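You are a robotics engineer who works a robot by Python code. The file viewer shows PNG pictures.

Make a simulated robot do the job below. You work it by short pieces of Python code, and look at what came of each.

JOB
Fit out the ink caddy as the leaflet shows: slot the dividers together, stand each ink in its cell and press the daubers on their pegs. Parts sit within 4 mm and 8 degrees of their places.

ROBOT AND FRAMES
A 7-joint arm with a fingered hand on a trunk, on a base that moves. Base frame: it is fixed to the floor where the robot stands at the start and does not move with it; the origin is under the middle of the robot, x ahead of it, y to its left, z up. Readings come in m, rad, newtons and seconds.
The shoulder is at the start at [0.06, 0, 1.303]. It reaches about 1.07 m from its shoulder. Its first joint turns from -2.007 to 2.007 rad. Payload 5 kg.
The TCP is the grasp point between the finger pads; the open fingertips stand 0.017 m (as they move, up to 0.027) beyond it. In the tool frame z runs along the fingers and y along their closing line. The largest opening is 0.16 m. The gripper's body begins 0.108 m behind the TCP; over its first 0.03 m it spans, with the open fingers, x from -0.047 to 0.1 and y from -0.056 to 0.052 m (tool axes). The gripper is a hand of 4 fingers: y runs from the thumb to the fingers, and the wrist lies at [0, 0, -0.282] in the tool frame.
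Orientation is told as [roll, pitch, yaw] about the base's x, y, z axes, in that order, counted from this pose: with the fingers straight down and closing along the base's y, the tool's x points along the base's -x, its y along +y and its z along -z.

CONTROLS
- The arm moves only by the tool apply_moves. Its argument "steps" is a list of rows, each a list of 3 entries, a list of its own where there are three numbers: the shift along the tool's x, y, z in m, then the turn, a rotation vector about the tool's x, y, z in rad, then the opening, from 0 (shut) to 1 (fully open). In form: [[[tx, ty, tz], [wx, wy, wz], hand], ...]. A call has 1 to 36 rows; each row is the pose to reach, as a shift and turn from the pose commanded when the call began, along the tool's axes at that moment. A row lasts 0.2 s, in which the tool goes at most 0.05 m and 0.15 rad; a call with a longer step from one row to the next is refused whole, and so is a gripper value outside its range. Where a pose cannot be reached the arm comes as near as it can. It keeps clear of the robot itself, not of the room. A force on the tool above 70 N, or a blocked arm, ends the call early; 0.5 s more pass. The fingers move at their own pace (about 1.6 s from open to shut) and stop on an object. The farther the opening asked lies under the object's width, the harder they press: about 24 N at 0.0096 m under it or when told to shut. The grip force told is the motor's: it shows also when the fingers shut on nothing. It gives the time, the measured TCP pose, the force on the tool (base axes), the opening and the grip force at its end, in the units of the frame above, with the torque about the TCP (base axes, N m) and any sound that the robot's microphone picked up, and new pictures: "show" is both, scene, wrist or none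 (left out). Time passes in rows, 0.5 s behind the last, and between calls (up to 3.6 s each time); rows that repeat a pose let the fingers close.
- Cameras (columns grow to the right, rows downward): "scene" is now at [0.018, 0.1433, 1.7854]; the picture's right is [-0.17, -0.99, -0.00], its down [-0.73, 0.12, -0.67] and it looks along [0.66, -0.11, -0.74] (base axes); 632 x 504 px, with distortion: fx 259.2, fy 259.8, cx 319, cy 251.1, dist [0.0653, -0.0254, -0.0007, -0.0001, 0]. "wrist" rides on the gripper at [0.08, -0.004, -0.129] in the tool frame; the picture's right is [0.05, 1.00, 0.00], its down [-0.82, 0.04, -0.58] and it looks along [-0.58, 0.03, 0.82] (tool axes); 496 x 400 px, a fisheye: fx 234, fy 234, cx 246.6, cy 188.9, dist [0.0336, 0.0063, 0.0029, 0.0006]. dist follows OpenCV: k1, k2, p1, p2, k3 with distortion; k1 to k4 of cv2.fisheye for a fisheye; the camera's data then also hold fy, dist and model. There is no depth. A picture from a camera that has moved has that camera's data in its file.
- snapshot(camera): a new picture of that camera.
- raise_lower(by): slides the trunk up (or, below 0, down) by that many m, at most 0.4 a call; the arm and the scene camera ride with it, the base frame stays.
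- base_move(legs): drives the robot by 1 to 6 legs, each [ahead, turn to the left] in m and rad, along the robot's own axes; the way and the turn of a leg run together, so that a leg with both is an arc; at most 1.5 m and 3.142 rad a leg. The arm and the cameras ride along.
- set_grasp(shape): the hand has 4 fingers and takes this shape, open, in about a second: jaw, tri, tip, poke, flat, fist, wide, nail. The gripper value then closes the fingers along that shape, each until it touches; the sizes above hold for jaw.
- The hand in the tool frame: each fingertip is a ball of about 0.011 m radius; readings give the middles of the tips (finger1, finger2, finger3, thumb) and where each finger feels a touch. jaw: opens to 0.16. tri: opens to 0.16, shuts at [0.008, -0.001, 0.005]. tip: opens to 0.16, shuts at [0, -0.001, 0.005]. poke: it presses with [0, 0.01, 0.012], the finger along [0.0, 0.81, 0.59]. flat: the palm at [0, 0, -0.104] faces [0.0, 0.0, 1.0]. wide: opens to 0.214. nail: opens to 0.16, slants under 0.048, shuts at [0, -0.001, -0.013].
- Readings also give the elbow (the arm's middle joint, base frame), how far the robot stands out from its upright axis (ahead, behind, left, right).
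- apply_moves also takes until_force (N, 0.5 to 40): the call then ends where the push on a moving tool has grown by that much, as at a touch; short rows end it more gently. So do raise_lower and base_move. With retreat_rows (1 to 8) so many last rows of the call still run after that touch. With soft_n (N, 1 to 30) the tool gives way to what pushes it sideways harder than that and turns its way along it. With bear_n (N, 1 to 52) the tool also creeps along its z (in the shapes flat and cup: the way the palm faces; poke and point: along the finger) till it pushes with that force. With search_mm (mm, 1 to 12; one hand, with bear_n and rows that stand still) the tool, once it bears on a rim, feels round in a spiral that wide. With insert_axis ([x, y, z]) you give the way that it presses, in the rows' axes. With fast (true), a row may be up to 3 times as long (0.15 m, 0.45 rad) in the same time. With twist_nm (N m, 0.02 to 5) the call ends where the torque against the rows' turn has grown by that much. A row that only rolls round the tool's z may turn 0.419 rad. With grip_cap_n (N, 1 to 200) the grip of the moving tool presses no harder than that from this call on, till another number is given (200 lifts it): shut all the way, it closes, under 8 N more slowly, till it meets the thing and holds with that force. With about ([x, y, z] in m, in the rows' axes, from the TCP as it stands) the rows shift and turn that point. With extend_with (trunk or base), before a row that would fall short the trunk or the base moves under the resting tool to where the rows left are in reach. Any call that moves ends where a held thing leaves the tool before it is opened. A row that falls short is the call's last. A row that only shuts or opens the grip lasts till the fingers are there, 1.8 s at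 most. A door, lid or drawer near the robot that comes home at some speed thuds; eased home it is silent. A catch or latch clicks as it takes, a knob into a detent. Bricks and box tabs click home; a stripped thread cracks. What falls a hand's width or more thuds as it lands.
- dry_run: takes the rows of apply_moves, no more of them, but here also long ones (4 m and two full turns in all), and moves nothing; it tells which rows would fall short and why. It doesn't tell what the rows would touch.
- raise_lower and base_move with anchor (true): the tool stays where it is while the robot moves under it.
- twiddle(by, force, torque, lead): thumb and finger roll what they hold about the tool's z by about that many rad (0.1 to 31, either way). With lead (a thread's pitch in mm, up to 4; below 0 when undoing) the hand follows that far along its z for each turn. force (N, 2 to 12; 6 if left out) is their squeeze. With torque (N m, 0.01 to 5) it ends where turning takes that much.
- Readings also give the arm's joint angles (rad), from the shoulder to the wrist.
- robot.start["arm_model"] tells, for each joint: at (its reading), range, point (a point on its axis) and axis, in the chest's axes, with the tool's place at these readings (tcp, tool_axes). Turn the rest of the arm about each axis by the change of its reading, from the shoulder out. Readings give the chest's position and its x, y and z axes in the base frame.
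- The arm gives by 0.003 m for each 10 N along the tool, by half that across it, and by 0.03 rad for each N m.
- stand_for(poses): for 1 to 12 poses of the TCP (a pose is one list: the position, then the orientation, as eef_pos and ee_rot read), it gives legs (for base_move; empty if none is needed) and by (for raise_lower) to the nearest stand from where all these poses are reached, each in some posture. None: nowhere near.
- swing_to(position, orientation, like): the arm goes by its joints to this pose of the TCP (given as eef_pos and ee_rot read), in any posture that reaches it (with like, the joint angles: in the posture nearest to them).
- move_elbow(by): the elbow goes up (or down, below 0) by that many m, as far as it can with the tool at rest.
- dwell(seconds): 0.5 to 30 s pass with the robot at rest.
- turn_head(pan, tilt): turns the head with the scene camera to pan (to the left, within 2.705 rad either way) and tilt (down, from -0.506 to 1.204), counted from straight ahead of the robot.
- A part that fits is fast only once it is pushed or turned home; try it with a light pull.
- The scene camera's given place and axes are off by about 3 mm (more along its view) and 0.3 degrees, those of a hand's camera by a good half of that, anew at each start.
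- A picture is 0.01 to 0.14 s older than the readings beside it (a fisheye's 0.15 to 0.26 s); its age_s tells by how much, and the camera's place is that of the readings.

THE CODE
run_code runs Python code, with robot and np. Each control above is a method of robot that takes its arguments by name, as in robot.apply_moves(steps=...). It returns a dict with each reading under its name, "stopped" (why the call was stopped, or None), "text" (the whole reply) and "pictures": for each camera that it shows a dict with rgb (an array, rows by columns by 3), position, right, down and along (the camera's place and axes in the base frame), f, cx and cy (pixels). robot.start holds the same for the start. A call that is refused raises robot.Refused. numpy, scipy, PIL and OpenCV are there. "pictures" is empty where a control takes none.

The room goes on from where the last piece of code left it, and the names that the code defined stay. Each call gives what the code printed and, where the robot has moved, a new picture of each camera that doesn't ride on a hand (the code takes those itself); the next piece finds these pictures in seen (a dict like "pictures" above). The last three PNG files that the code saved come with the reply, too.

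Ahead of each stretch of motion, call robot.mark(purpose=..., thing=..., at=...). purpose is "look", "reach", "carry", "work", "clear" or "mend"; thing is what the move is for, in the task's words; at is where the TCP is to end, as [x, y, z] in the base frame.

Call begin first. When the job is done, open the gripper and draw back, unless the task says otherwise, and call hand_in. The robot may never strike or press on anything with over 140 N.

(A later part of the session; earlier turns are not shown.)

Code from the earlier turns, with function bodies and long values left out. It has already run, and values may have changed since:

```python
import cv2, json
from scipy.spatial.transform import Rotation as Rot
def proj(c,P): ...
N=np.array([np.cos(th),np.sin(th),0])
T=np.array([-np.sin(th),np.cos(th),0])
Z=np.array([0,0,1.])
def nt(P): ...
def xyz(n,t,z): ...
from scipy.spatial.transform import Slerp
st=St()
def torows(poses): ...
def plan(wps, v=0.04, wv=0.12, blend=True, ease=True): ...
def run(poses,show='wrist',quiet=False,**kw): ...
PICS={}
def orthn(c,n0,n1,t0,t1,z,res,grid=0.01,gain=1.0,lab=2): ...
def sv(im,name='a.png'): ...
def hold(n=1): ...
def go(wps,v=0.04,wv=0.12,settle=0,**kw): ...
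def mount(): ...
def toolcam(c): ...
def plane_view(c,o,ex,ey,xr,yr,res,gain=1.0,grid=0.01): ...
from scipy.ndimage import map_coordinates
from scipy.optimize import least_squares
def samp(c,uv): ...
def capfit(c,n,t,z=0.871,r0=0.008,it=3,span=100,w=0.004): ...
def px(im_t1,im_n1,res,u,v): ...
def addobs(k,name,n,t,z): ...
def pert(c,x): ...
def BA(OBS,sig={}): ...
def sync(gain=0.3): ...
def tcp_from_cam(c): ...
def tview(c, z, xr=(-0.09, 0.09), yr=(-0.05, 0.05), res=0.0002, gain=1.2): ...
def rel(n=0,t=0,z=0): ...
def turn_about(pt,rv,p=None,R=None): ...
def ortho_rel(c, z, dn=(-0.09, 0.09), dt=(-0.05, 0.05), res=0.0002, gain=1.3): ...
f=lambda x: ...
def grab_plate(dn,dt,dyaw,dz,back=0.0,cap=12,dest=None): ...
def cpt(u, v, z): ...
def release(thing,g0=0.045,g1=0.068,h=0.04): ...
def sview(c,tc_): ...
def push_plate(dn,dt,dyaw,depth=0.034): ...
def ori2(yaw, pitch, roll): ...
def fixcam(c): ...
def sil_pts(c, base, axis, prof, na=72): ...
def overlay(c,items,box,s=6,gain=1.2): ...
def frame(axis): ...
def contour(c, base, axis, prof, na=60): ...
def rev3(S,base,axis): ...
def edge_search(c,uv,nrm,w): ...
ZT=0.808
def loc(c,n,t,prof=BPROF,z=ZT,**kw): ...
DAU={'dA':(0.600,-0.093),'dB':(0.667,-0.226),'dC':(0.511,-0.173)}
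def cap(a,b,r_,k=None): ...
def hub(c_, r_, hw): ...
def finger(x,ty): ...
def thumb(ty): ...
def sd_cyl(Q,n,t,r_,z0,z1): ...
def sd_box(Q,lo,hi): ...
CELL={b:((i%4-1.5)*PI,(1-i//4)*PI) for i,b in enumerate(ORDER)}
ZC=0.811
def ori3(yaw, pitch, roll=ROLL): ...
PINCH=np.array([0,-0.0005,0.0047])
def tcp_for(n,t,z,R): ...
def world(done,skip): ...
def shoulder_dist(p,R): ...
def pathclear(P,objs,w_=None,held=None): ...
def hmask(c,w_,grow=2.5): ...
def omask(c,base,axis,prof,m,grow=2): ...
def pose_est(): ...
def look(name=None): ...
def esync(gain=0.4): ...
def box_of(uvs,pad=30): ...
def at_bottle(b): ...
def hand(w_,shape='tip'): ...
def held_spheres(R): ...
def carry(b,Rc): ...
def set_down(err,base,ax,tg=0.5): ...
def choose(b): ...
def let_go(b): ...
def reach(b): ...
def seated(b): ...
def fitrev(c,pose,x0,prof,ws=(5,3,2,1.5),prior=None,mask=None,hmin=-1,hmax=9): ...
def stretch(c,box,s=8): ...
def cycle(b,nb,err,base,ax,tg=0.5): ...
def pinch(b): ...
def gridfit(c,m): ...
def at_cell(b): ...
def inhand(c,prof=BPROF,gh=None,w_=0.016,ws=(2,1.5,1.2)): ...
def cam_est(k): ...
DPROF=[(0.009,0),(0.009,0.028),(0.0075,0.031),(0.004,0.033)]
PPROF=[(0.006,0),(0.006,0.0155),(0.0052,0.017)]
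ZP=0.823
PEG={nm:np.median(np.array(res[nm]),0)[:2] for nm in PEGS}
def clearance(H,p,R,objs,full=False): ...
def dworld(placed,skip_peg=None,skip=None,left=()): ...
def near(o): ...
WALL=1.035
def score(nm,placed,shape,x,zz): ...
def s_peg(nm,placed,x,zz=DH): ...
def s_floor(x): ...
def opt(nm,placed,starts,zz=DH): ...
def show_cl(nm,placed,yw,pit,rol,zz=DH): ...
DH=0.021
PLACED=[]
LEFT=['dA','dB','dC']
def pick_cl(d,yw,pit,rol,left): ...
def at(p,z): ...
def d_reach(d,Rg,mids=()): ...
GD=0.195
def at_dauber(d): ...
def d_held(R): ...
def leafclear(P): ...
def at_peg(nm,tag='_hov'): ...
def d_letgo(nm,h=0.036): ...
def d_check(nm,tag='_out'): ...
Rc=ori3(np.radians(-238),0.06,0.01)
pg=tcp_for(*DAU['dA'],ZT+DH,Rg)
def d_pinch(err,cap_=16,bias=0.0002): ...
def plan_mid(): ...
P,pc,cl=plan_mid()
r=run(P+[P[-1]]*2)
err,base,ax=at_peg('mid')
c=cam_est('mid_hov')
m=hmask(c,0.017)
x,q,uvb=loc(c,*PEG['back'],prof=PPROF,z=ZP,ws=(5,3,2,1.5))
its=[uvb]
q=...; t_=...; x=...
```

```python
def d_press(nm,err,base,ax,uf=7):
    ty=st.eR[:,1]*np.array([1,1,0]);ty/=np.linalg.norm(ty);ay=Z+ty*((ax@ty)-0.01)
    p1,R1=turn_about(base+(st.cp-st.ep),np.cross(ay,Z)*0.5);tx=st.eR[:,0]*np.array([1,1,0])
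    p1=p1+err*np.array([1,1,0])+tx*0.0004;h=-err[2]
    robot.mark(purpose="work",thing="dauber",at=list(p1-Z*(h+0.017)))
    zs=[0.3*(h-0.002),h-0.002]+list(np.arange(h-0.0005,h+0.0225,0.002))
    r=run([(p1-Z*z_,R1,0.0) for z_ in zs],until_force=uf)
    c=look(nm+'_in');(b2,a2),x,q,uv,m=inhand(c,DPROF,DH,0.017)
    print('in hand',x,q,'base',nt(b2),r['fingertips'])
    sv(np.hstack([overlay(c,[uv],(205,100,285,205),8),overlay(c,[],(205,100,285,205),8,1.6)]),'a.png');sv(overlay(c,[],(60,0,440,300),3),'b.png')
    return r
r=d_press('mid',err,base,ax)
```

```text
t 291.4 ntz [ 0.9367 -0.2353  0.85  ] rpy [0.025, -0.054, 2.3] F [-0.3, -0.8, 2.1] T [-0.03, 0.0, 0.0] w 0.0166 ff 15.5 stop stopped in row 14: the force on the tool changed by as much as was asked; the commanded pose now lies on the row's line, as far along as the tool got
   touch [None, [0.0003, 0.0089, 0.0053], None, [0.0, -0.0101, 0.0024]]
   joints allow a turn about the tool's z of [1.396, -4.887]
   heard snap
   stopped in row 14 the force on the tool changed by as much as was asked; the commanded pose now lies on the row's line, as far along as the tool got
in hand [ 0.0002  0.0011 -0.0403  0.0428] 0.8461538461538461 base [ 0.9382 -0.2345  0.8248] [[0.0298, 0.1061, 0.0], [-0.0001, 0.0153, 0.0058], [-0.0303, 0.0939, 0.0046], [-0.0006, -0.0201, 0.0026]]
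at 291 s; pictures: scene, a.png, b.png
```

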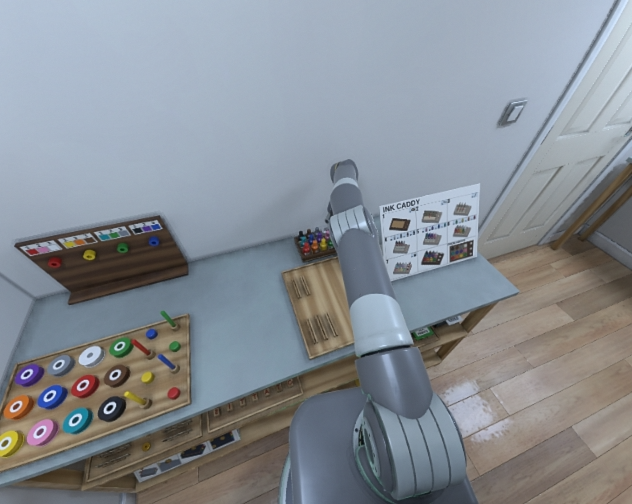

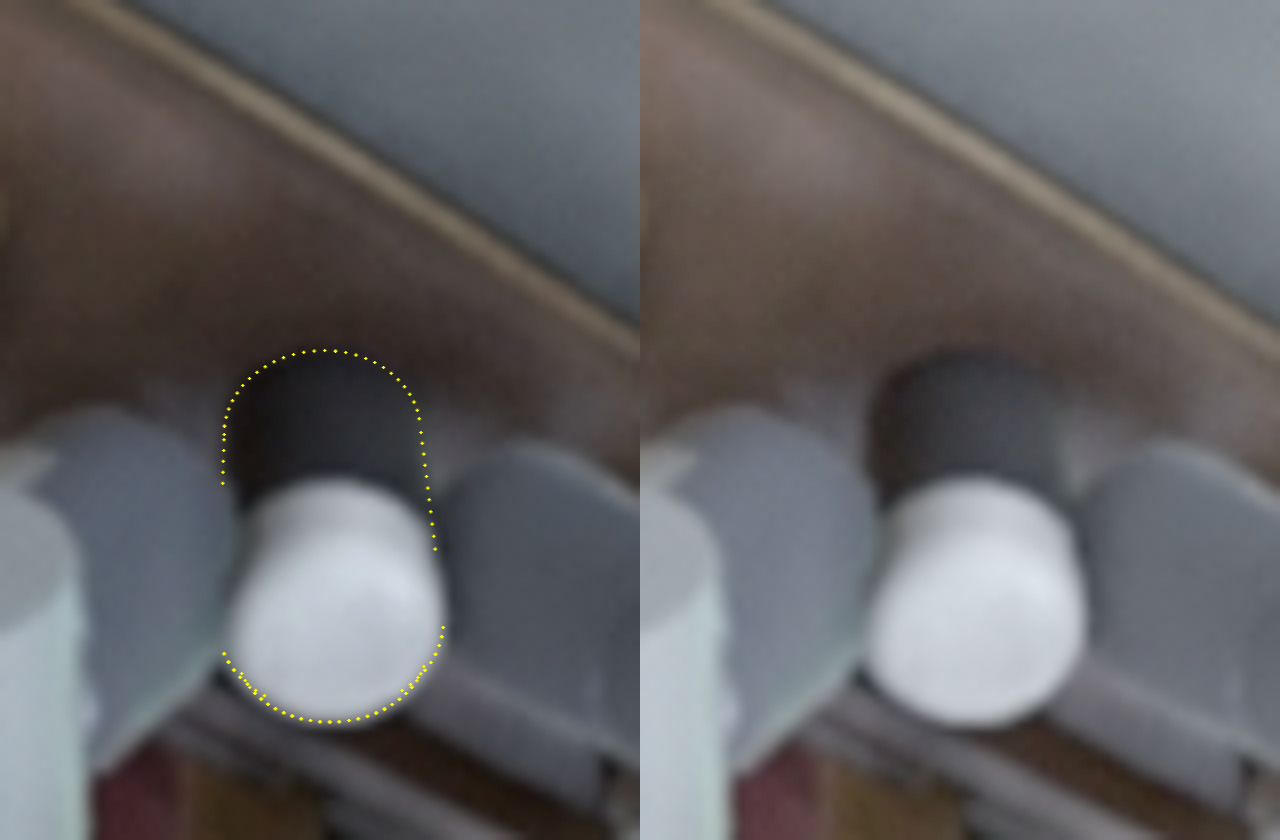

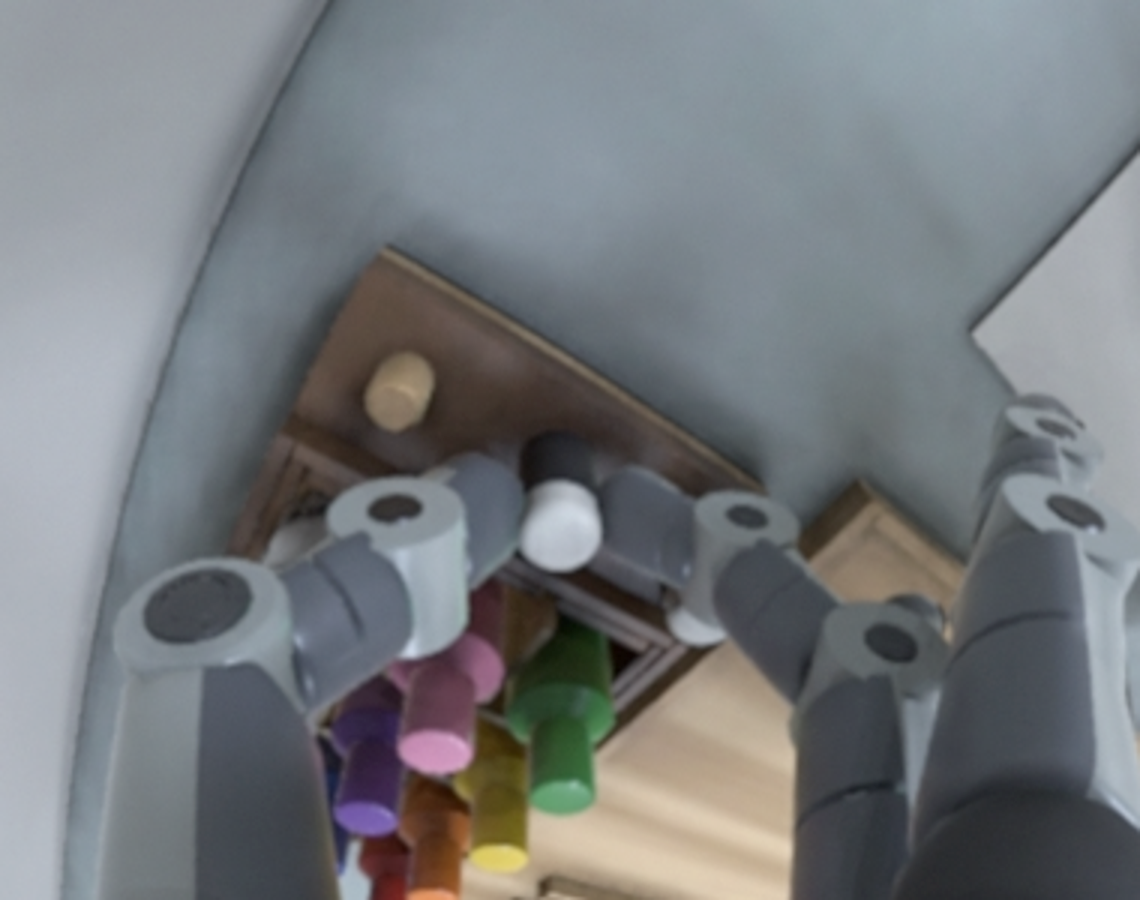

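```python
d_letgo('mid',0.04);d_check('mid');esync(0.4)
WALL=1.039
for yw in range(-200,-276,-8): pick_cl('dB',yw,-0.35,0.0,['dB'])
for yw,pit,rol in [(-231,-0.4,0.0),(-229,-0.36,0.0),(-226,-0.36,0.0),(-228,-0.30,0.0),(-226,-0.26,0.0),(-228,-0.33,-0.02),(-226,-0.33,0.03)]:
    show_cl('back',('mid','front'),yw,pit,rol,0.0228)
sv(overlay(cam_est('mid_out'),[],(60,0,440,300),3),'a.png')
```

```text
t 292.7 ntz [ 0.936  -0.2339  0.8898] rpy [0.024, -0.054, 2.3] F [-0.7, -0.7, -0.2] T [0.0, 0.03, 0.02] w 0.0266 ff 0.0 stop None
   joints allow a turn about the tool's z of [1.396, -4.887]
mid seated fit [ 0.9363 -0.2296] [-0.0016  0.0063] 0.78
dB -200 -0.35 0.0 sd 0.399 {'floor': 6.5, 'rim': 6.8}
dB -208 -0.35 0.0 sd 0.399 {'floor': 6.5, 'rim': 7.7}
dB -216 -0.35 0.0 sd 0.402 {'floor': 6.5, 'rim': 9.1}
dB -224 -0.35 0.0 sd 0.407 {'rim': 3.3, 'floor': 6.5}
dB -232 -0.35 0.0 sd 0.414 {'rim': -0.5, 'floor': 6.5}
dB -240 -0.35 0.0 sd 0.423 {'rim': 1.8, 'floor': 6.5}
dB -248 -0.35 0.0 sd 0.433 {'floor': 6.5, 'rim': 14.4}
dB -256 -0.35 0.0 sd 0.445 {'floor': 6.5}
dB -264 -0.35 0.0 sd 0.457 {'floor': 6.5}
dB -272 -0.35 0.0 sd 0.471 {'floor': 6.5}
back ('mid', 'front') -231 -0.4 0.0 sd 0.709 floor 4.2 
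     {'mid': 2.0, 'grid': 5.3, 'wall': 7.5, 'white': 9.6, 'front': 9.9} 
     {'mid': 2.3, 'grid': 4.3, 'wall': 5.6}
back ('mid', 'front') -229 -0.36 0.0 sd 0.715 floor 5.4 
     {'mid': 3.7, 'grid': 5.0, 'wall': 7.9, 'white': 9.7} 
     {'grid': 4.1, 'mid': 4.2, 'wall': 6.1}
back ('mid', 'front') -226 -0.36 0.0 sd 0.712 floor 5.4 
     {'grid': 4.6, 'mid': 5.5, 'white': 8.5} 
     {'grid': 3.7, 'mid': 6.1}
back ('mid', 'front') -228 -0.3 0.0 sd 0.726 floor 7.2 
     {'grid': 4.9, 'mid': 5.2, 'wall': 6.8} 
     {'grid': 4.0, 'wall': 5.0, 'mid': 5.7}
back ('mid', 'front') -226 -0.26 0.0 sd 0.734 floor 8.4 
     {'grid': 4.7, 'wall': 5.3, 'mid': 7.0, 'white': 9.9} 
     {'grid': 3.7, 'wall': 5.3, 'mid': 7.5}
back ('mid', 'front') -228 -0.33 -0.02 sd 0.717 floor 4.3 
     {'mid': 4.8, 'grid': 5.2, 'wall': 8.9, 'white': 9.7} 
     {'grid': 4.3, 'mid': 5.4, 'wall': 7.0}
back ('mid', 'front') -226 -0.33 0.03 sd 0.723 floor 9.3 
     {'grid': 4.2, 'mid': 5.9, 'wall': 8.1, 'white': 9.0} 
     {'grid': 3.1, 'wall': 6.3, 'mid': 6.5}
at 293 s; pictures: scene, b.png, a.png
```

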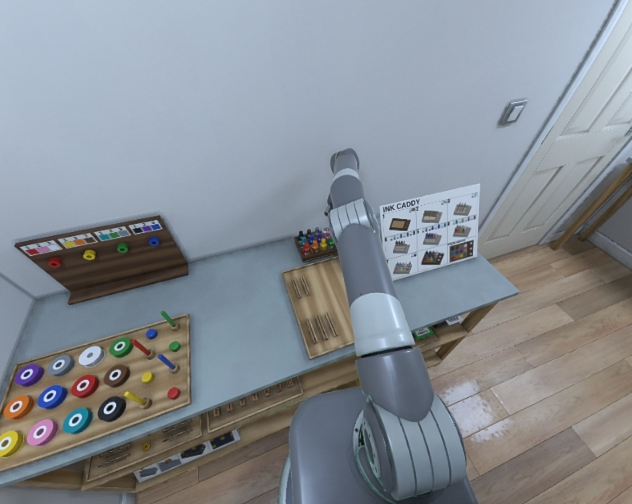

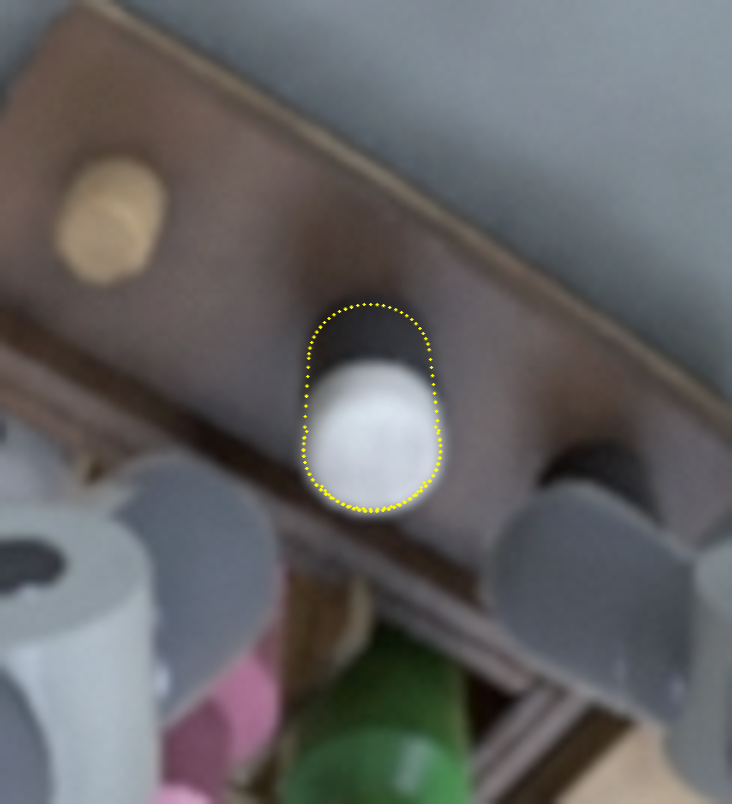

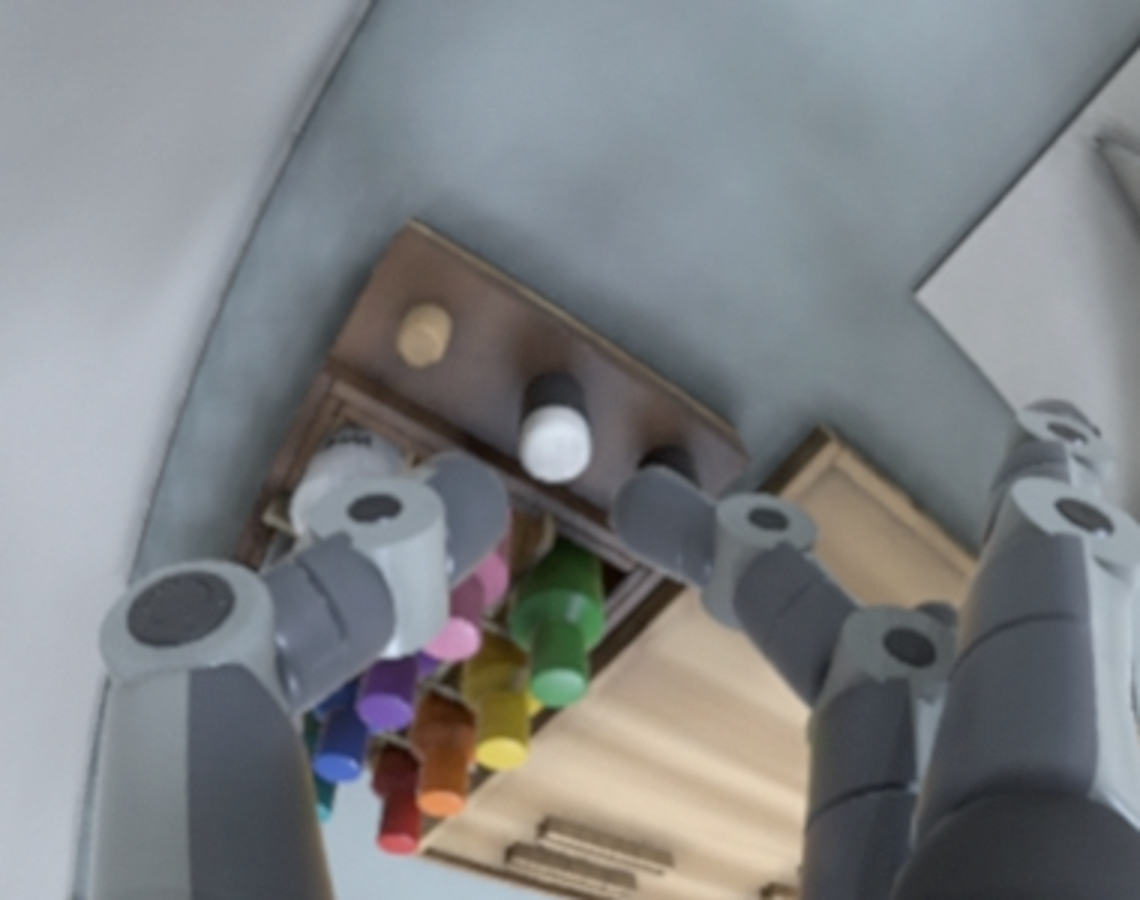

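```python
def edgefit(c,P3,nrm3,w_=4):
    uv=proj(c,P3);d=proj(c,P3+nrm3*0.001)-uv;s_=np.linalg.norm(d,axis=1);nr=d/s_[:,None]
    e,g=edge_search(c,uv,nr,w_);return e/s_,g
for k in('mid_hov','mid_in','mid_out'):
    c=cam_est(k);x,q,uv=loc(c,*PEG['back'],prof=PPROF,z=ZP,ws=(5,3,2,1.5))
    e1,g1=edgefit(c,np.array([xyz(n_,-0.258,ZP) for n_ in np.arange(0.92,0.996,0.003)]),-T,5)
    e2,g2=edgefit(c,np.array([xyz(1.0,t_,ZP) for t_ in np.arange(-0.25,-0.216,0.002)]),N,5)
    print(k,'back peg',x,round(q,2),'right edge',np.round(np.median(e1),1),np.round(e1.std(),1),'back edge',np.round(np.median(e2),1),np.round(e2.std(),1))
    if k!='mid_hov':
        m=hmask(c,0.017 if k=='mid_in' else 0.0266)
        x2,q2,uv2=fitrev(c,lambda x:(xyz(x[0],x[1],ZP),Z),PEG['mid'],DPROF,mask=m,ws=(5,3,2,1.5));print('   mid dauber',x2,x2-x,round(q2,2))
PB,RB=-0.30,0.0
Rg=ori3(np.radians(-252),PB,RB);Rc=ori3(np.radians(-227),PB,RB)
p0=st.cp.copy();pg=tcp_for(*DAU['dB'],ZT+DH,Rg);sl=Slerp([0,1],Rot.from_matrix([st.cR,Rg]))
wp=[(xyz(0.920,-0.232,0.912),sl(0.05).as_matrix(),0.17),(xyz(0.885,-0.226,0.922),sl(0.25).as_matrix(),GD),(xyz(0.80,-0.214,0.915),sl(0.75).as_matrix(),GD),(at(pg+N*0.025+T*0.003,0.892),Rg,GD),(pg+Z*0.04,Rg,GD),(pg+Z*0.024,Rg,GD)]
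P=plan(wp,v=0.04,wv=0.135)+[(pg+Z*h,Rg,GD) for h in(0.013,0.004,0,0)]
cl=pathclear(P,dworld(PLACED,None,None,LEFT),0.031);print(len(P),cl,leafclear(P))
t_=robot.dry_run(steps=torows(P))['text'];print(t_)
```

```text
mid_hov back peg [ 0.9797 -0.2335] 0.65 right edge -0.4 0.5 back edge 0.2 0.7
mid_in back peg [ 0.9799 -0.2336] 0.68 right edge 0.3 0.2 back edge 0.2 0.7
   mid dauber [ 0.9366 -0.2325] [-0.0433  0.001 ] 0.75
mid_out back peg [ 0.9795 -0.2308] 0.93 right edge -3.2 0.3 back edge 0.5 0.7
   mid dauber [ 0.9362 -0.2296] [-0.0433  0.0012] 0.79
13 (np.float64(0.007502245594903114), 'dB') 22.3
every row is in reach
fingertips at the last pose, as now bent (base frame): [[0.602, -0.186, 0.849], [0.673, -0.121, 0.828], [0.575, -0.135, 0.832], [0.715, -0.098, 0.831]]
at 293 s; pictures: scene
```

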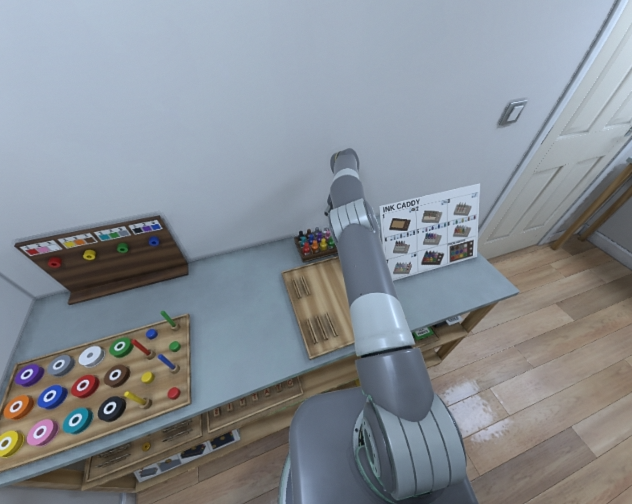

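```python
robot.mark(purpose="reach",thing="dauber",at=list(pg))
r=run(P);print(r['joint angles'])
err,q=at_dauber('dB')
```

```text
t 295.9 ntz [ 0.6649 -0.2239  0.8327] rpy [0.005, 0.297, 2.05] F [0.2, -0.3, -0.3] T [-0.03, -0.01, -0.01] w 0.0314 ff 0.1 stop None
   joints allow a turn about the tool's z of [1.745, -6.283]
[-0.44, 0.71, -0.595, 2.135, 0.349, 0.314, 2.171]
dB at [ 0.6673 -0.2243] fit 0.67 n 113 err ntz [0.0015 0.0008 0.0003] tool [-0.0002 -0.0016 -0.0004] tips [0.0004, 0.0255, 0.0063] [0.0006, -0.0283, 0.0045]
at 296 s; pictures: scene, a.png
```

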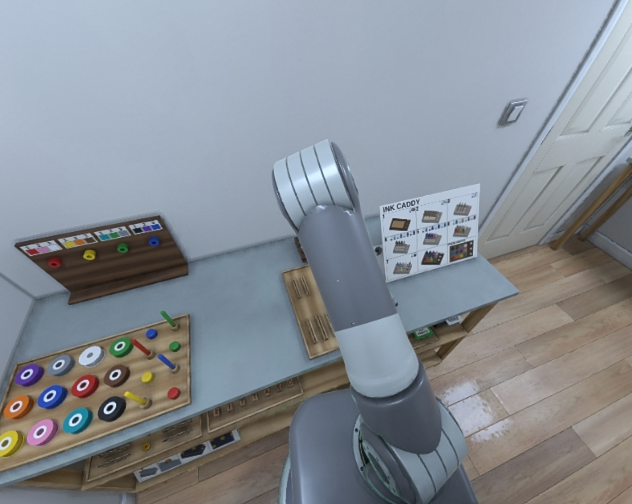

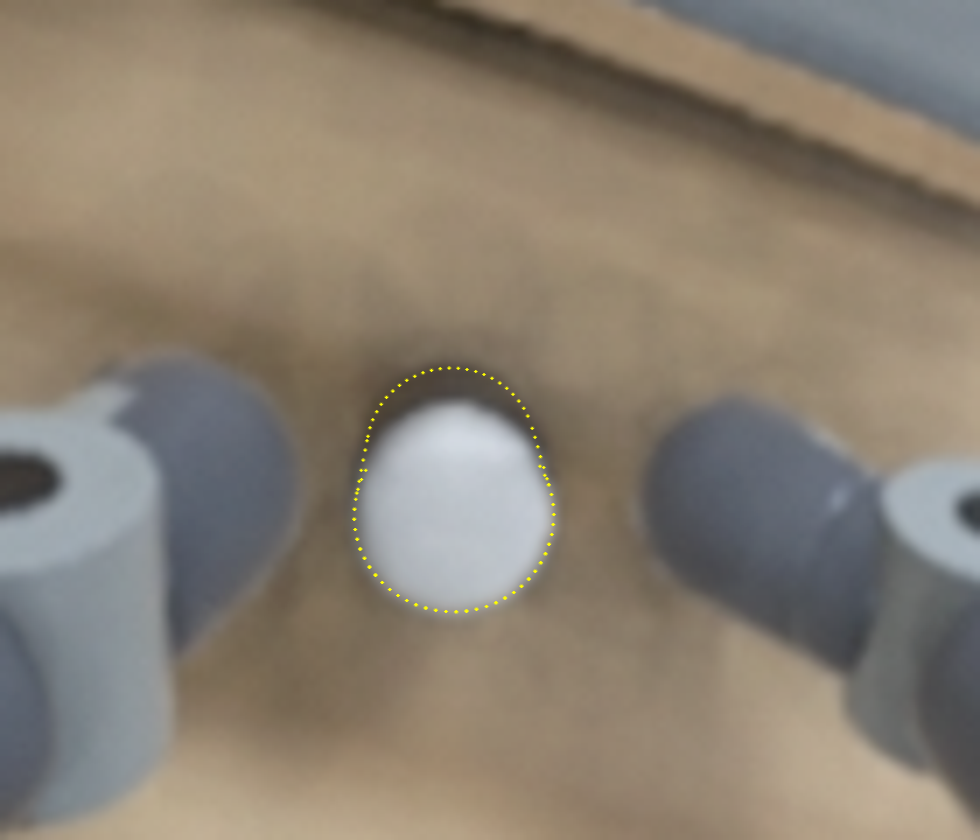

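```python
def plan_back():
    p0=st.cp.copy();pc=tcp_for(*PEG['back'],ZP+DH,Rc)+T*0.0012
    sl=Slerp([0,1],Rot.from_matrix([st.cR,Rc]))
    wp=[(p0+Z*0.025,None,0.),(p0+Z*0.05+N*0.012+T*0.003,None,0.),(p0+Z*0.075+N*0.05+T*0.012,None,0.),(xyz(0.85,-0.213,0.922),sl(0.3).as_matrix(),0.),(xyz(0.94,-0.229,0.922),sl(0.9).as_matrix(),0.),(at(pc-N*0.007,0.912),Rc,0.),(pc+Z*0.048,Rc,0.),(pc+Z*0.036,Rc,0.),(pc+Z*0.026,Rc,0.)]
    P=plan(wp,v=0.034,wv=0.12)
    cl=pathclear(P,dworld(PLACED,None,'dB',LEFT),0.017,d_held(st.cR));print(cl,len(P),leafclear(P))
    return P,pc,cl
P,pc,cl=plan_back()
t_=robot.dry_run(steps=torows(P+[(pc,Rc,0.)]))['text'];print(t_)
assert cl[0]>0.003 and leafclear(P)>14 and t_.startswith('every row')
d_pinch(err);LEFT.remove('dB')
P,pc,cl=plan_back()
robot.mark(purpose="carry",thing="dauber",at=list(pc))
r=run(P+[P[-1]]*2);print(r['joint angles'],r['fingertips'])
c=look('back_hov');sv(overlay(c,[],(60,0,440,300),3),'b.png')
e1,g1=edgefit(c,np.array([xyz(n_,-0.258,ZP) for n_ in np.arange(0.96,0.996,0.002)]),-T,5)
e2,g2=edgefit(c,np.array([xyz(1.0,t_,ZP) for t_ in np.arange(-0.255,-0.235,0.001)]),N,5)
print(e1,e2)
err,base,ax=at_peg('back')
```

```text
(np.float64(0.007691547143809599), 'wall') 13 25.8
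every row is in reach
fingertips at the last pose, as now bent (base frame): [[0.949, -0.179, 0.869], [0.99, -0.088, 0.842], [0.902, -0.145, 0.853], [1.022, -0.044, 0.844]]
t 297.6 ntz [ 0.6656 -0.223   0.8326] rpy [0.005, 0.295, 2.05] F [0.4, -0.3, 0.5] T [0.01, 0.0, -0.03] w 0.0165 ff 15.1 stop None
   touch [None, [-0.0004, 0.0089, 0.0059], None, [-0.0001, -0.0091, 0.0047]]
   joints allow a turn about the tool's z of [1.745, -6.283]
(np.float64(0.007691547143809599), 'wall') 13 26.0
t 300.7 ntz [ 0.9763 -0.2349  0.8759] rpy [-0.002, 0.297, 2.485] F [0.1, -0.5, -0.1] T [0.02, -0.02, 0.01] w 0.0157 ff 15.7 stop None
   mean force [0.13, 0.17, -0.43]
   touch [None, [0.0, 0.0102, 0.0061], None, [0.0003, -0.0087, 0.0053]]
   joints allow a turn about the tool's z of [1.571, -5.236]
[-0.202, 1.14, -0.494, 0.99, 0.086, 0.99, 1.794] [[0.0297, 0.1055, 0.0003], [0.0005, 0.0171, 0.0062], [-0.0296, 0.095, 0.004], [0.0002, -0.0192, 0.0031]]
[-2.5771 -3.3062  0.588   0.9006  1.47   -0.7185 -4.1731 -4.0731  0.413   1.1192 -0.5464 -0.7617 -4.3638 -0.3751 -4.3116 -4.4867 -4.5603 -4.1292 -4.1427] [-1.3636 -3.6099 -1.7288 -0.5068 -1.1504 -1.4339 -1.5791 -1.5006 -1.1871  2.5518  2.3296  2.5281  2.5791  2.6648  2.7248  2.4722  1.7976  2.5961  2.6878
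  2.7167  2.7289]
back in hand [-0.0008 -0.0002  0.0838 -0.0704] fit 0.77 peg [ 0.9757 -0.2372] [-0.0047 -0.0017] fit 0.64 25 base z 0.8497 err ntz [-0.0001 -0.0029 -0.0097] tool [0.002  0.002  0.0006]
at 301 s; pictures: scene, a.png, b.png
```

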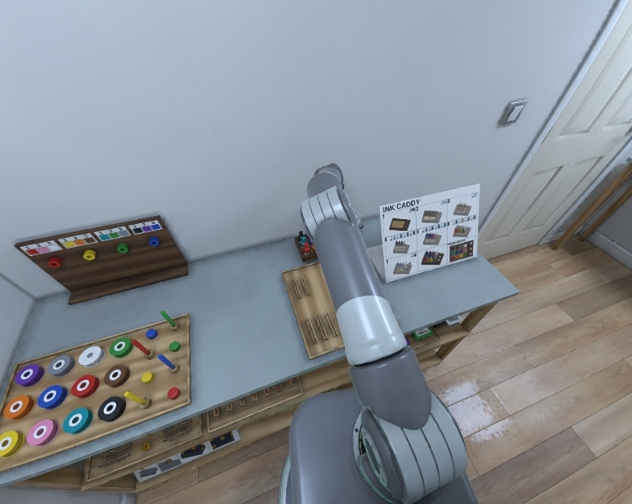

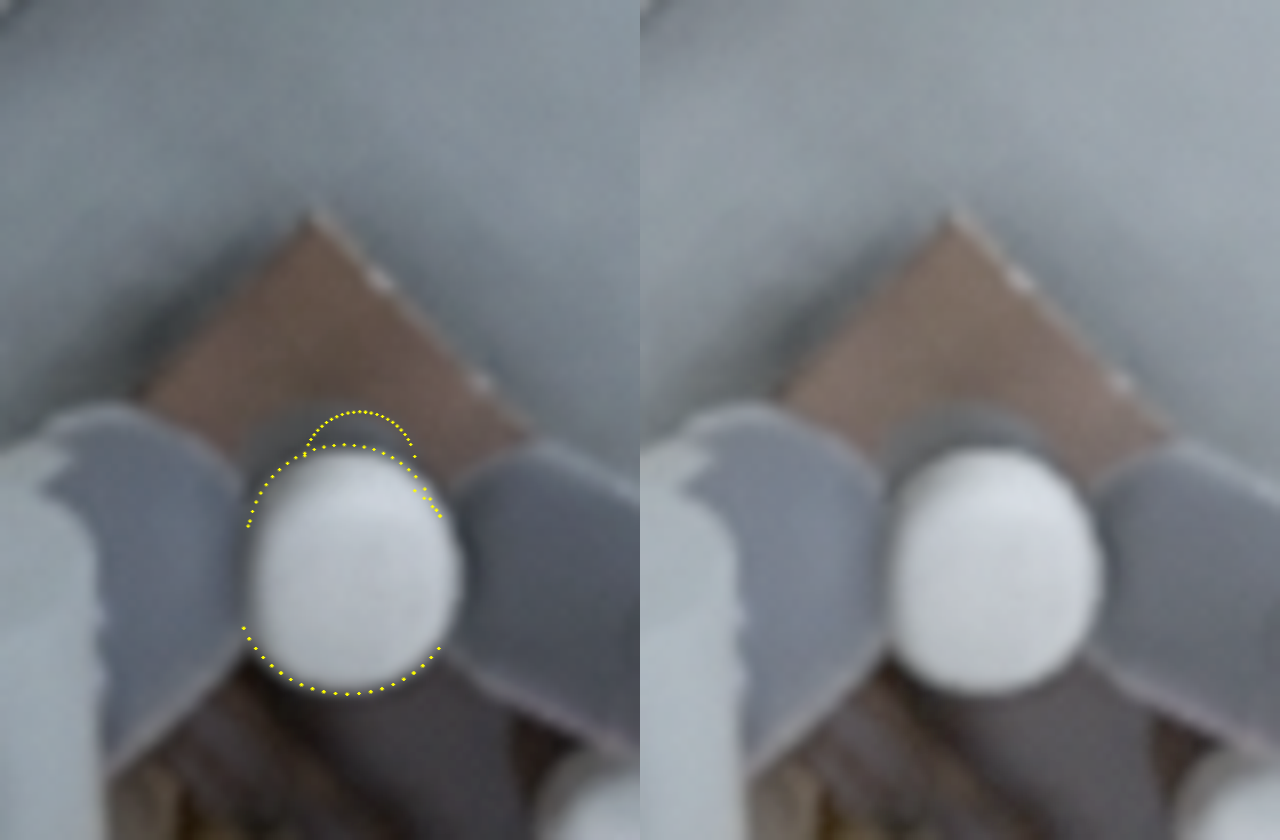

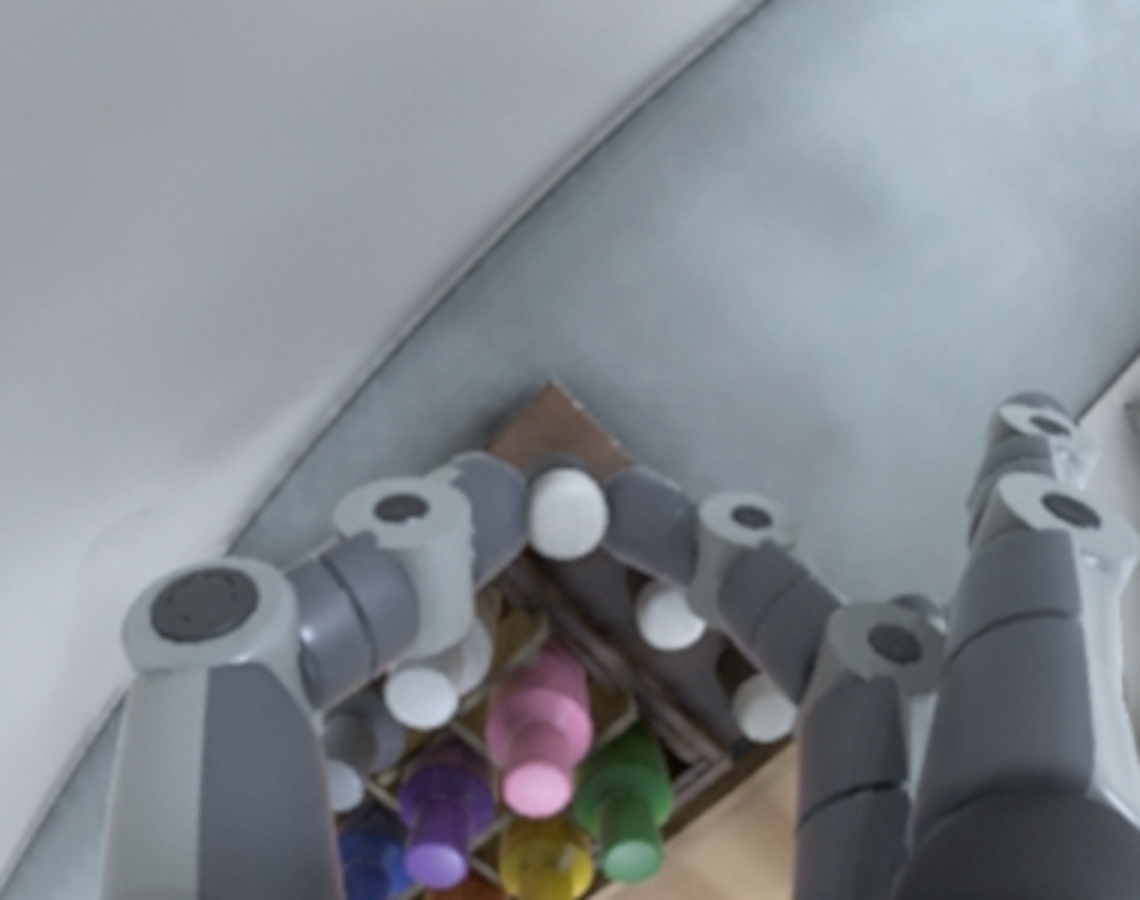

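```python
ca_,cb_=cam_est('mid_in'),cam_est('back_hov')
ims=[orthn(cc,0.965,1.012,-0.27,-0.22,ZP,0.0001,grid=0.005,gain=1.3) for cc in(ca_,cam_est('mid_hov'),cb_)]
sv(np.hstack(ims),'a.png')
def prof1(cc,axis):
    if axis=='n':
        xs=np.arange(0.992,1.009,0.0005);P3=np.array([[xyz(x_,t_,ZP) for t_ in np.arange(-0.253,-0.240,0.001)] for x_ in xs])
    else:
        xs=np.arange(-0.248,-0.266,-0.0005);P3=np.array([[xyz(n_,x_,ZP) for n_ in np.arange(0.978,0.995,0.001)] for x_ in xs])
    uv=proj(cc,P3.reshape(-1,3));im=cc['rgb'].astype(float)
    v=np.stack([map_coordinates(im[...,k],[uv[:,1],uv[:,0]],order=1) for k in range(3)],1).reshape(len(xs),-1,3).mean(1)
    ch=(v[:,0]-v[:,2])/v.sum(1);mid=(ch[:4].mean()+ch[-4:].mean())/2;i=np.where(ch>mid)[0].max()
    return xs[i]+(xs[i+1]-xs[i])*(ch[i]-mid)/(ch[i]-ch[i+1])
for k in('mid_hov','mid_in','back_hov'): print(k,prof1(cam_est(k),'n'),prof1(cam_est(k),'t'),nt(cam_est(k)['position']))
# dauber's bottom rim, drawn for the nominal grip
pcn=st.ep+st.eR@PINCH;print('pinch',nt(pcn))
ring=lambda c0,r_:proj(cb_,np.array([c0+r_*(np.cos(a)*N+np.sin(a)*T) for a in np.linspace(0,6.283,48)]))
sv(np.hstack([overlay(cb_,[ring(pcn-Z*DH,0.009),ring(pcn+Z*0.009,0.009)],(220,135,275,195),12,1.5),overlay(cb_,[],(220,135,275,195),12,1.5)]),'b.png')
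m=hmask(cb_,0.017)
for nm in('mid','front'):
    x2,q2,uv2=fitrev(cb_,lambda x:(xyz(x[0],x[1],ZP+0.0018),Z),PEG[nm]+[0,0.001],DPROF,mask=m,ws=(4,2.5,1.5),hmin=0.022);print(nm,x2,q2,len(uv2))
```

```text
mid_hov 1.0002411508660294 -0.2576926297600251 [ 0.9891 -0.3053  0.9949]
mid_in 1.0003547847495122 -0.2583839870308545 [ 0.9892 -0.3036  0.9742]
back_hov 0.9982530060863266 -0.2527379951381914 [ 1.0061 -0.2598  1.0209]
pinch [ 0.9783 -0.2356  0.8706]
mid [ 0.9343 -0.2336] 0.9148936170212766 94
front [ 0.8914 -0.2331] 0.9900990099009901 101
at 301 s; pictures: a.png, b.png
```

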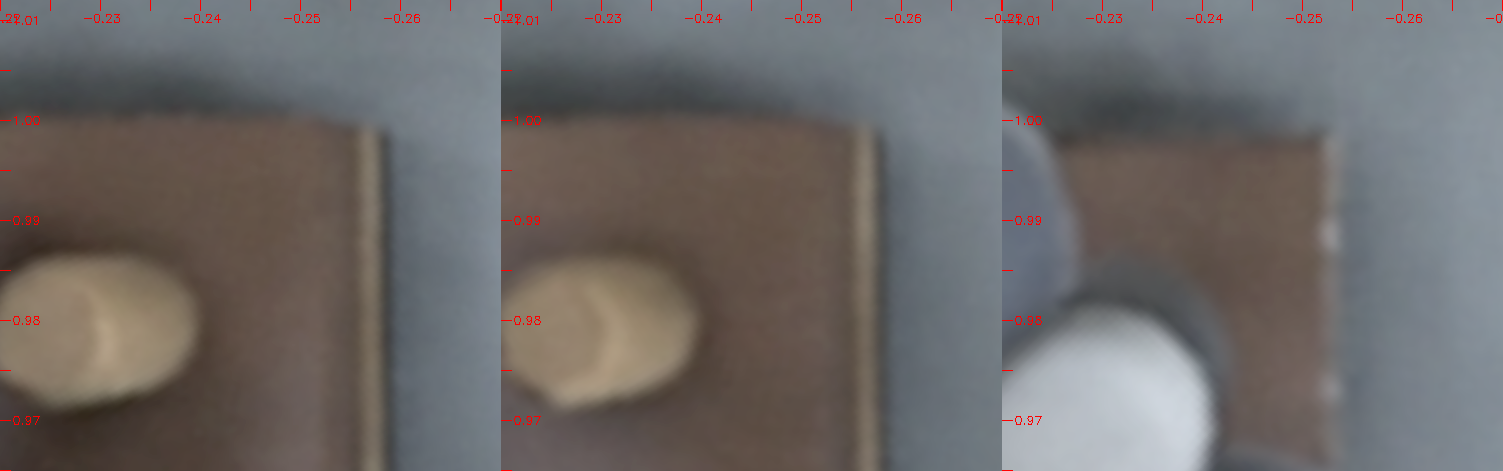

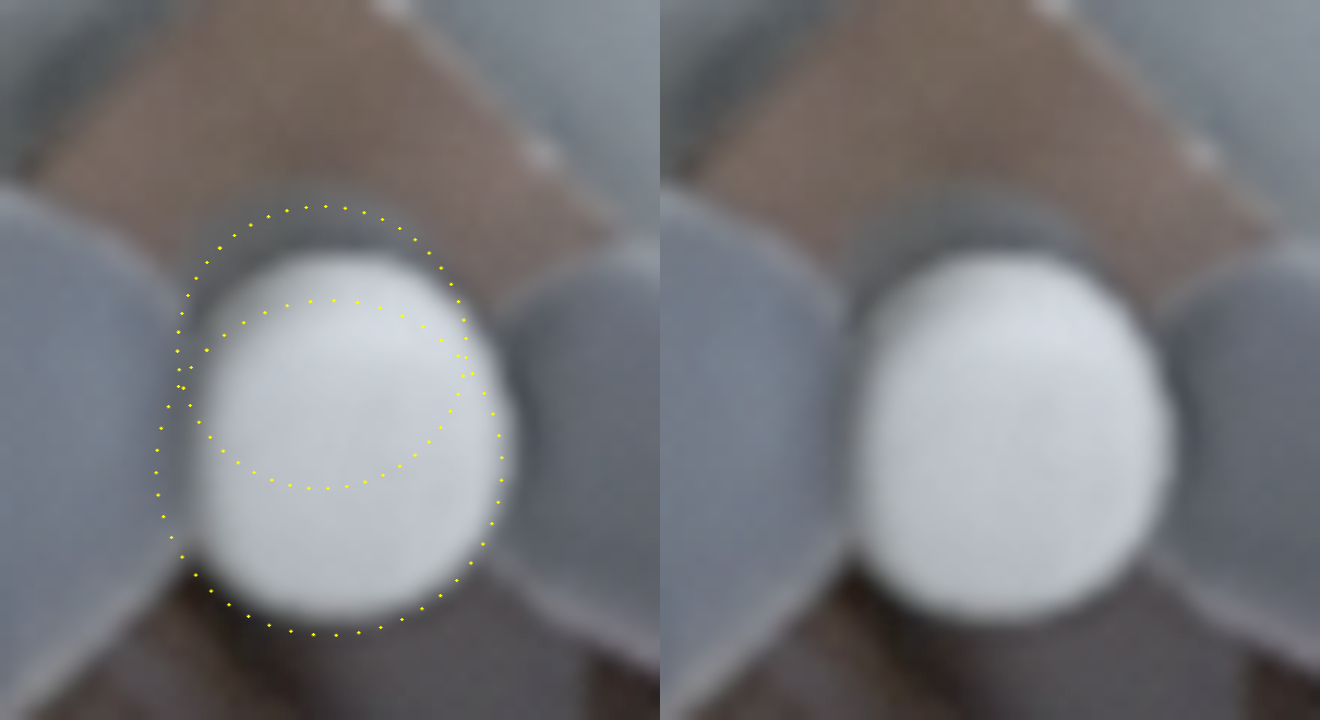

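```python
ims=[orthn(cam_est(k),0.87,1.012,-0.27,-0.195,ZP,0.00016,grid=0.005,gain=1.5,lab=4) for k in('mid_in','mid_out','back_hov')]
sv(np.hstack(ims),'a.png')
ims=[orthn(cam_est(k),0.87,1.012,-0.27,-0.17,0.856,0.0002,grid=0.005,gain=1.3,lab=4) for k in('front_out','mid_out','back_hov')]
sv(np.hstack(ims),'b.png')
for k in('mid_hov','mid_in','mid_out','back_hov'):
    cc=cam_est(k);m=hmask(cc,0.0266 if k=='mid_out' else 0.017);o=[]
    for b in('green','pink','white','yellow','purple'):
        n_,t_=nt(cpt(*CELL[b],0))[:2]
        try:
            x,q,uv=loc(cc,n_,t_,z=ZC,mask=m,ws=(4,2.5,1.5),hmin=0.03);o.append((b,np.round((x-np.array([n_,t_]))*1000,1).tolist(),round(q,2),len(uv)))
        except Exception as e: pass
    print(k,o)
```

```text
mid_hov [('green', [1.3, 1.4], 0.73, 106), ('pink', [-0.8, 1.9], 0.81, 74), ('white', [1.2, 0.3], 0.93, 15), ('yellow', [-1.8, 1.2], 0.75, 106), ('purple', [0.4, 3.5], 0.62, 100)]
mid_in [('green', [0.6, 2.2], 0.65, 111), ('pink', [-0.5, 2.0], 0.85, 105), ('white', [33.1, -124.9], 0.5, 2), ('yellow', [-2.3, 1.9], 0.64, 110), ('purple', [1.3, 4.2], 0.6, 114)]
mid_out [('green', [-0.6, 5.8], 0.59, 100), ('pink', [-1.6, 6.0], 0.79, 66), ('white', [1.7, 5.7], 0.95, 22), ('yellow', [-2.9, 6.0], 0.8, 101), ('purple', [1.8, -5.7], 0.36, 74)]
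back_hov [('green', [-1.7, 1.4], 0.69, 100), ('pink', [-3.2, 1.9], 0.83, 96), ('white', [-2.5, 2.3], 0.88, 73), ('yellow', [-5.1, 1.4], 0.76, 76), ('purple', [-2.0, 3.4], 0.64, 99)]
at 301 s; pictures: a.png, b.png
```

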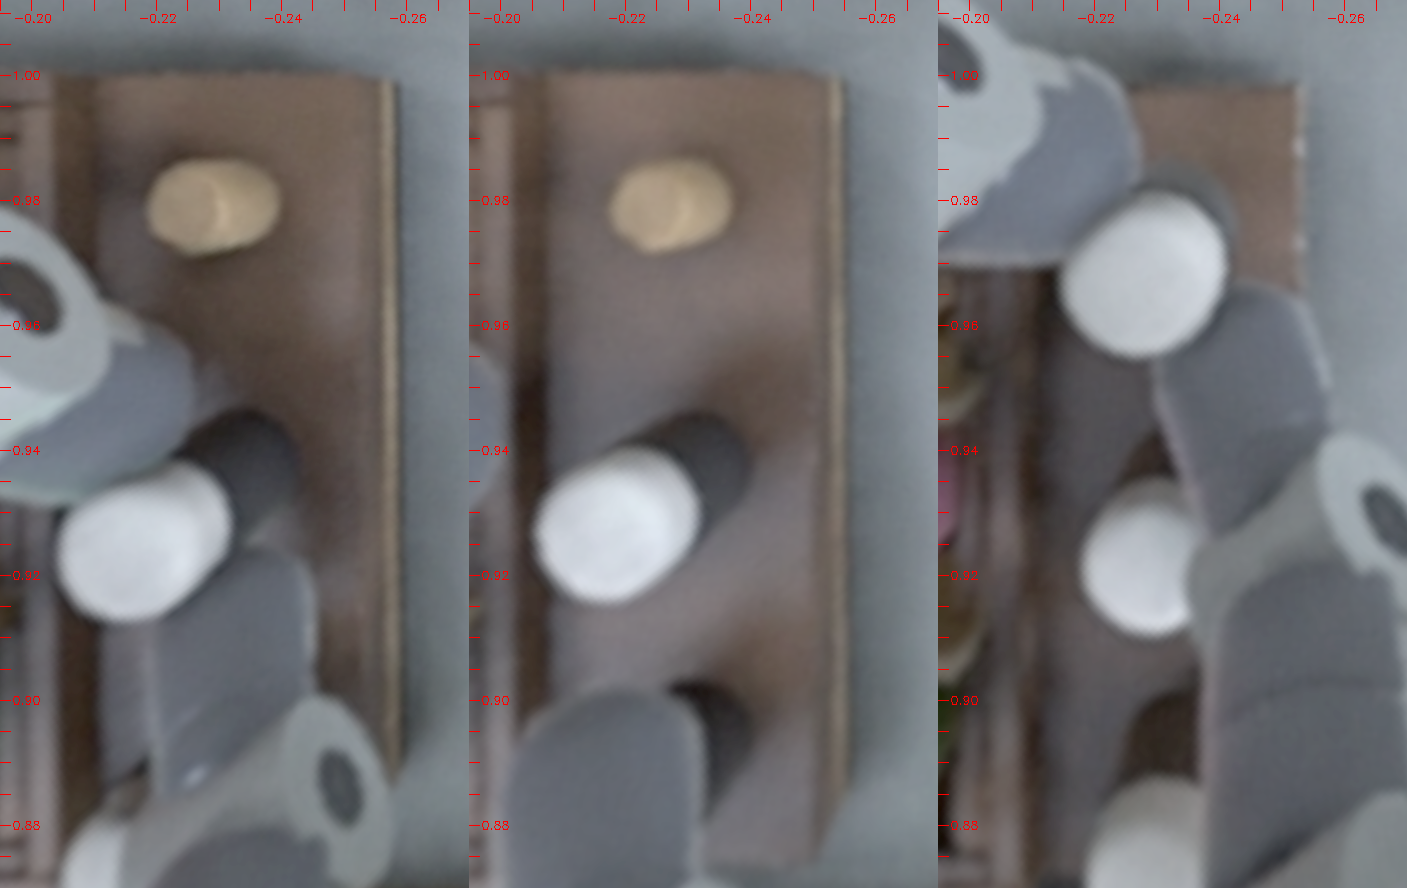

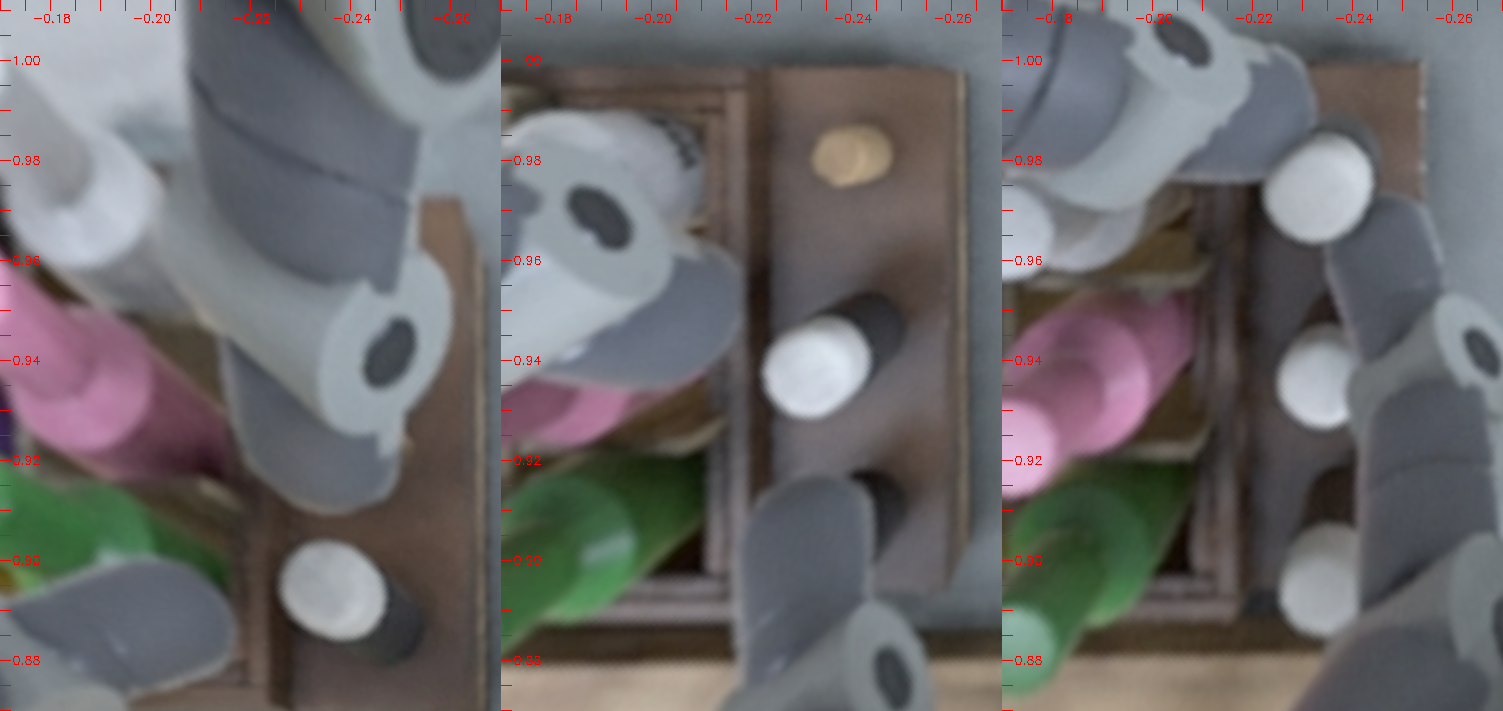

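```python
cc=cb_;im=cv2.GaussianBlur(cc['rgb'].astype(np.float32),(0,0),0.7);ch=(im[...,0]-im[...,2])/im.sum(2)
tx=st.eR[:,0]*np.array([1,1,0]);tx/=np.linalg.norm(tx);ty=np.cross(tx,Z);ty*=np.sign(ty@st.eR[:,1])
b0=pcn-Z*DH;E_=[]
for a in np.radians(np.arange(-48,41,4)):
    rs=np.arange(0.0075,0.0135,0.0001);dr=np.cos(a)*tx+np.sin(a)*ty;uv=proj(cc,b0+rs[:,None]*dr);v=map_coordinates(ch,[uv[:,1],uv[:,0]],order=1)
    mid_=(v[:8].mean()+v[-8:].mean())/2;i=np.where(v<mid_)[0].max();E_.append(rs[i]*np.array([np.cos(a),np.sin(a)]))
E_=np.array(E_);f=least_squares(lambda x:np.linalg.norm(E_-x,axis=1)-0.009,[0.001,0],loss='soft_l1',f_scale=0.0002);print(f.x,np.abs(f.fun).mean())
base=b0+f.x[0]*tx+f.x[1]*ty;pegp=xyz(0.9775,-0.2335,ZP+0.017);err=pegp-base;print(nt(base),nt(err),err@tx,err@ty)
ax=Z+0.045*ty;ax/=np.linalg.norm(ax)
# clearance at the seat, in the model's frame (the peg at its model place)
p1,R1=turn_about(base+(st.cp-st.ep),np.cross(Z+0.035*ty,Z)*0.5)
pe=p1-(st.cp-st.ep)+err*np.array([1,1,0])+tx*0.0004+xyz(PEG['back'][0]-0.9775,PEG['back'][1]+0.2335,0)-Z*(base[2]-0.8248)
for w_ in(0.017,0.023): print(clearance(hand(w_),pe,R1,dworld(PLACED,'back'),True))
```

```text
[ 0.0014 -0.0008] 0.00011263666317132383
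[ 0.9798 -0.2361  0.8496] [-0.0023  0.0026 -0.0096] -0.003417200685207652 -6.199378711980706e-05
{'grid': 4.3, 'mid': 5.1, 'wall': 8.0, 'white': 8.7, 'plat': 11.9}
{'grid': 3.3, 'mid': 5.6, 'wall': 6.2, 'white': 8.5, 'plat': 12.0}
at 301 s; pictures: none, as the robot has not moved
```

```python
r=d_press('back',err,base,ax)
print(r.get('heard'))
```

```text
t 304.1 ntz [ 0.978  -0.2319  0.8508] rpy [0.017, 0.298, 2.492] F [0.2, -0.1, 3.0] T [-0.04, 0.0, 0.0] w 0.0156 ff 15.9 stop stopped in row 14: the force on the tool changed by as much as was asked; the commanded pose now lies on the row's line, as far along as the tool got
   touch [None, [-0.0005, 0.0093, 0.0071], None, [0.0007, -0.0088, 0.0054]]
   joints allow a turn about the tool's z of [1.571, -5.236]
   heard snap
   stopped in row 14 the force on the tool changed by as much as was asked; the commanded pose now lies on the row's line, as far along as the tool got
in hand [-0.0005 -0.0005  0.0976 -0.0684] 0.7972972972972973 base [ 0.9766 -0.2313  0.8253] [[0.0297, 0.1055, 0.0003], [-0.0003, 0.017, 0.0051], [-0.0296, 0.095, 0.004], [0.0002, -0.0192, 0.0031]]
snap
at 304 s; pictures: scene, a.png, b.png
```

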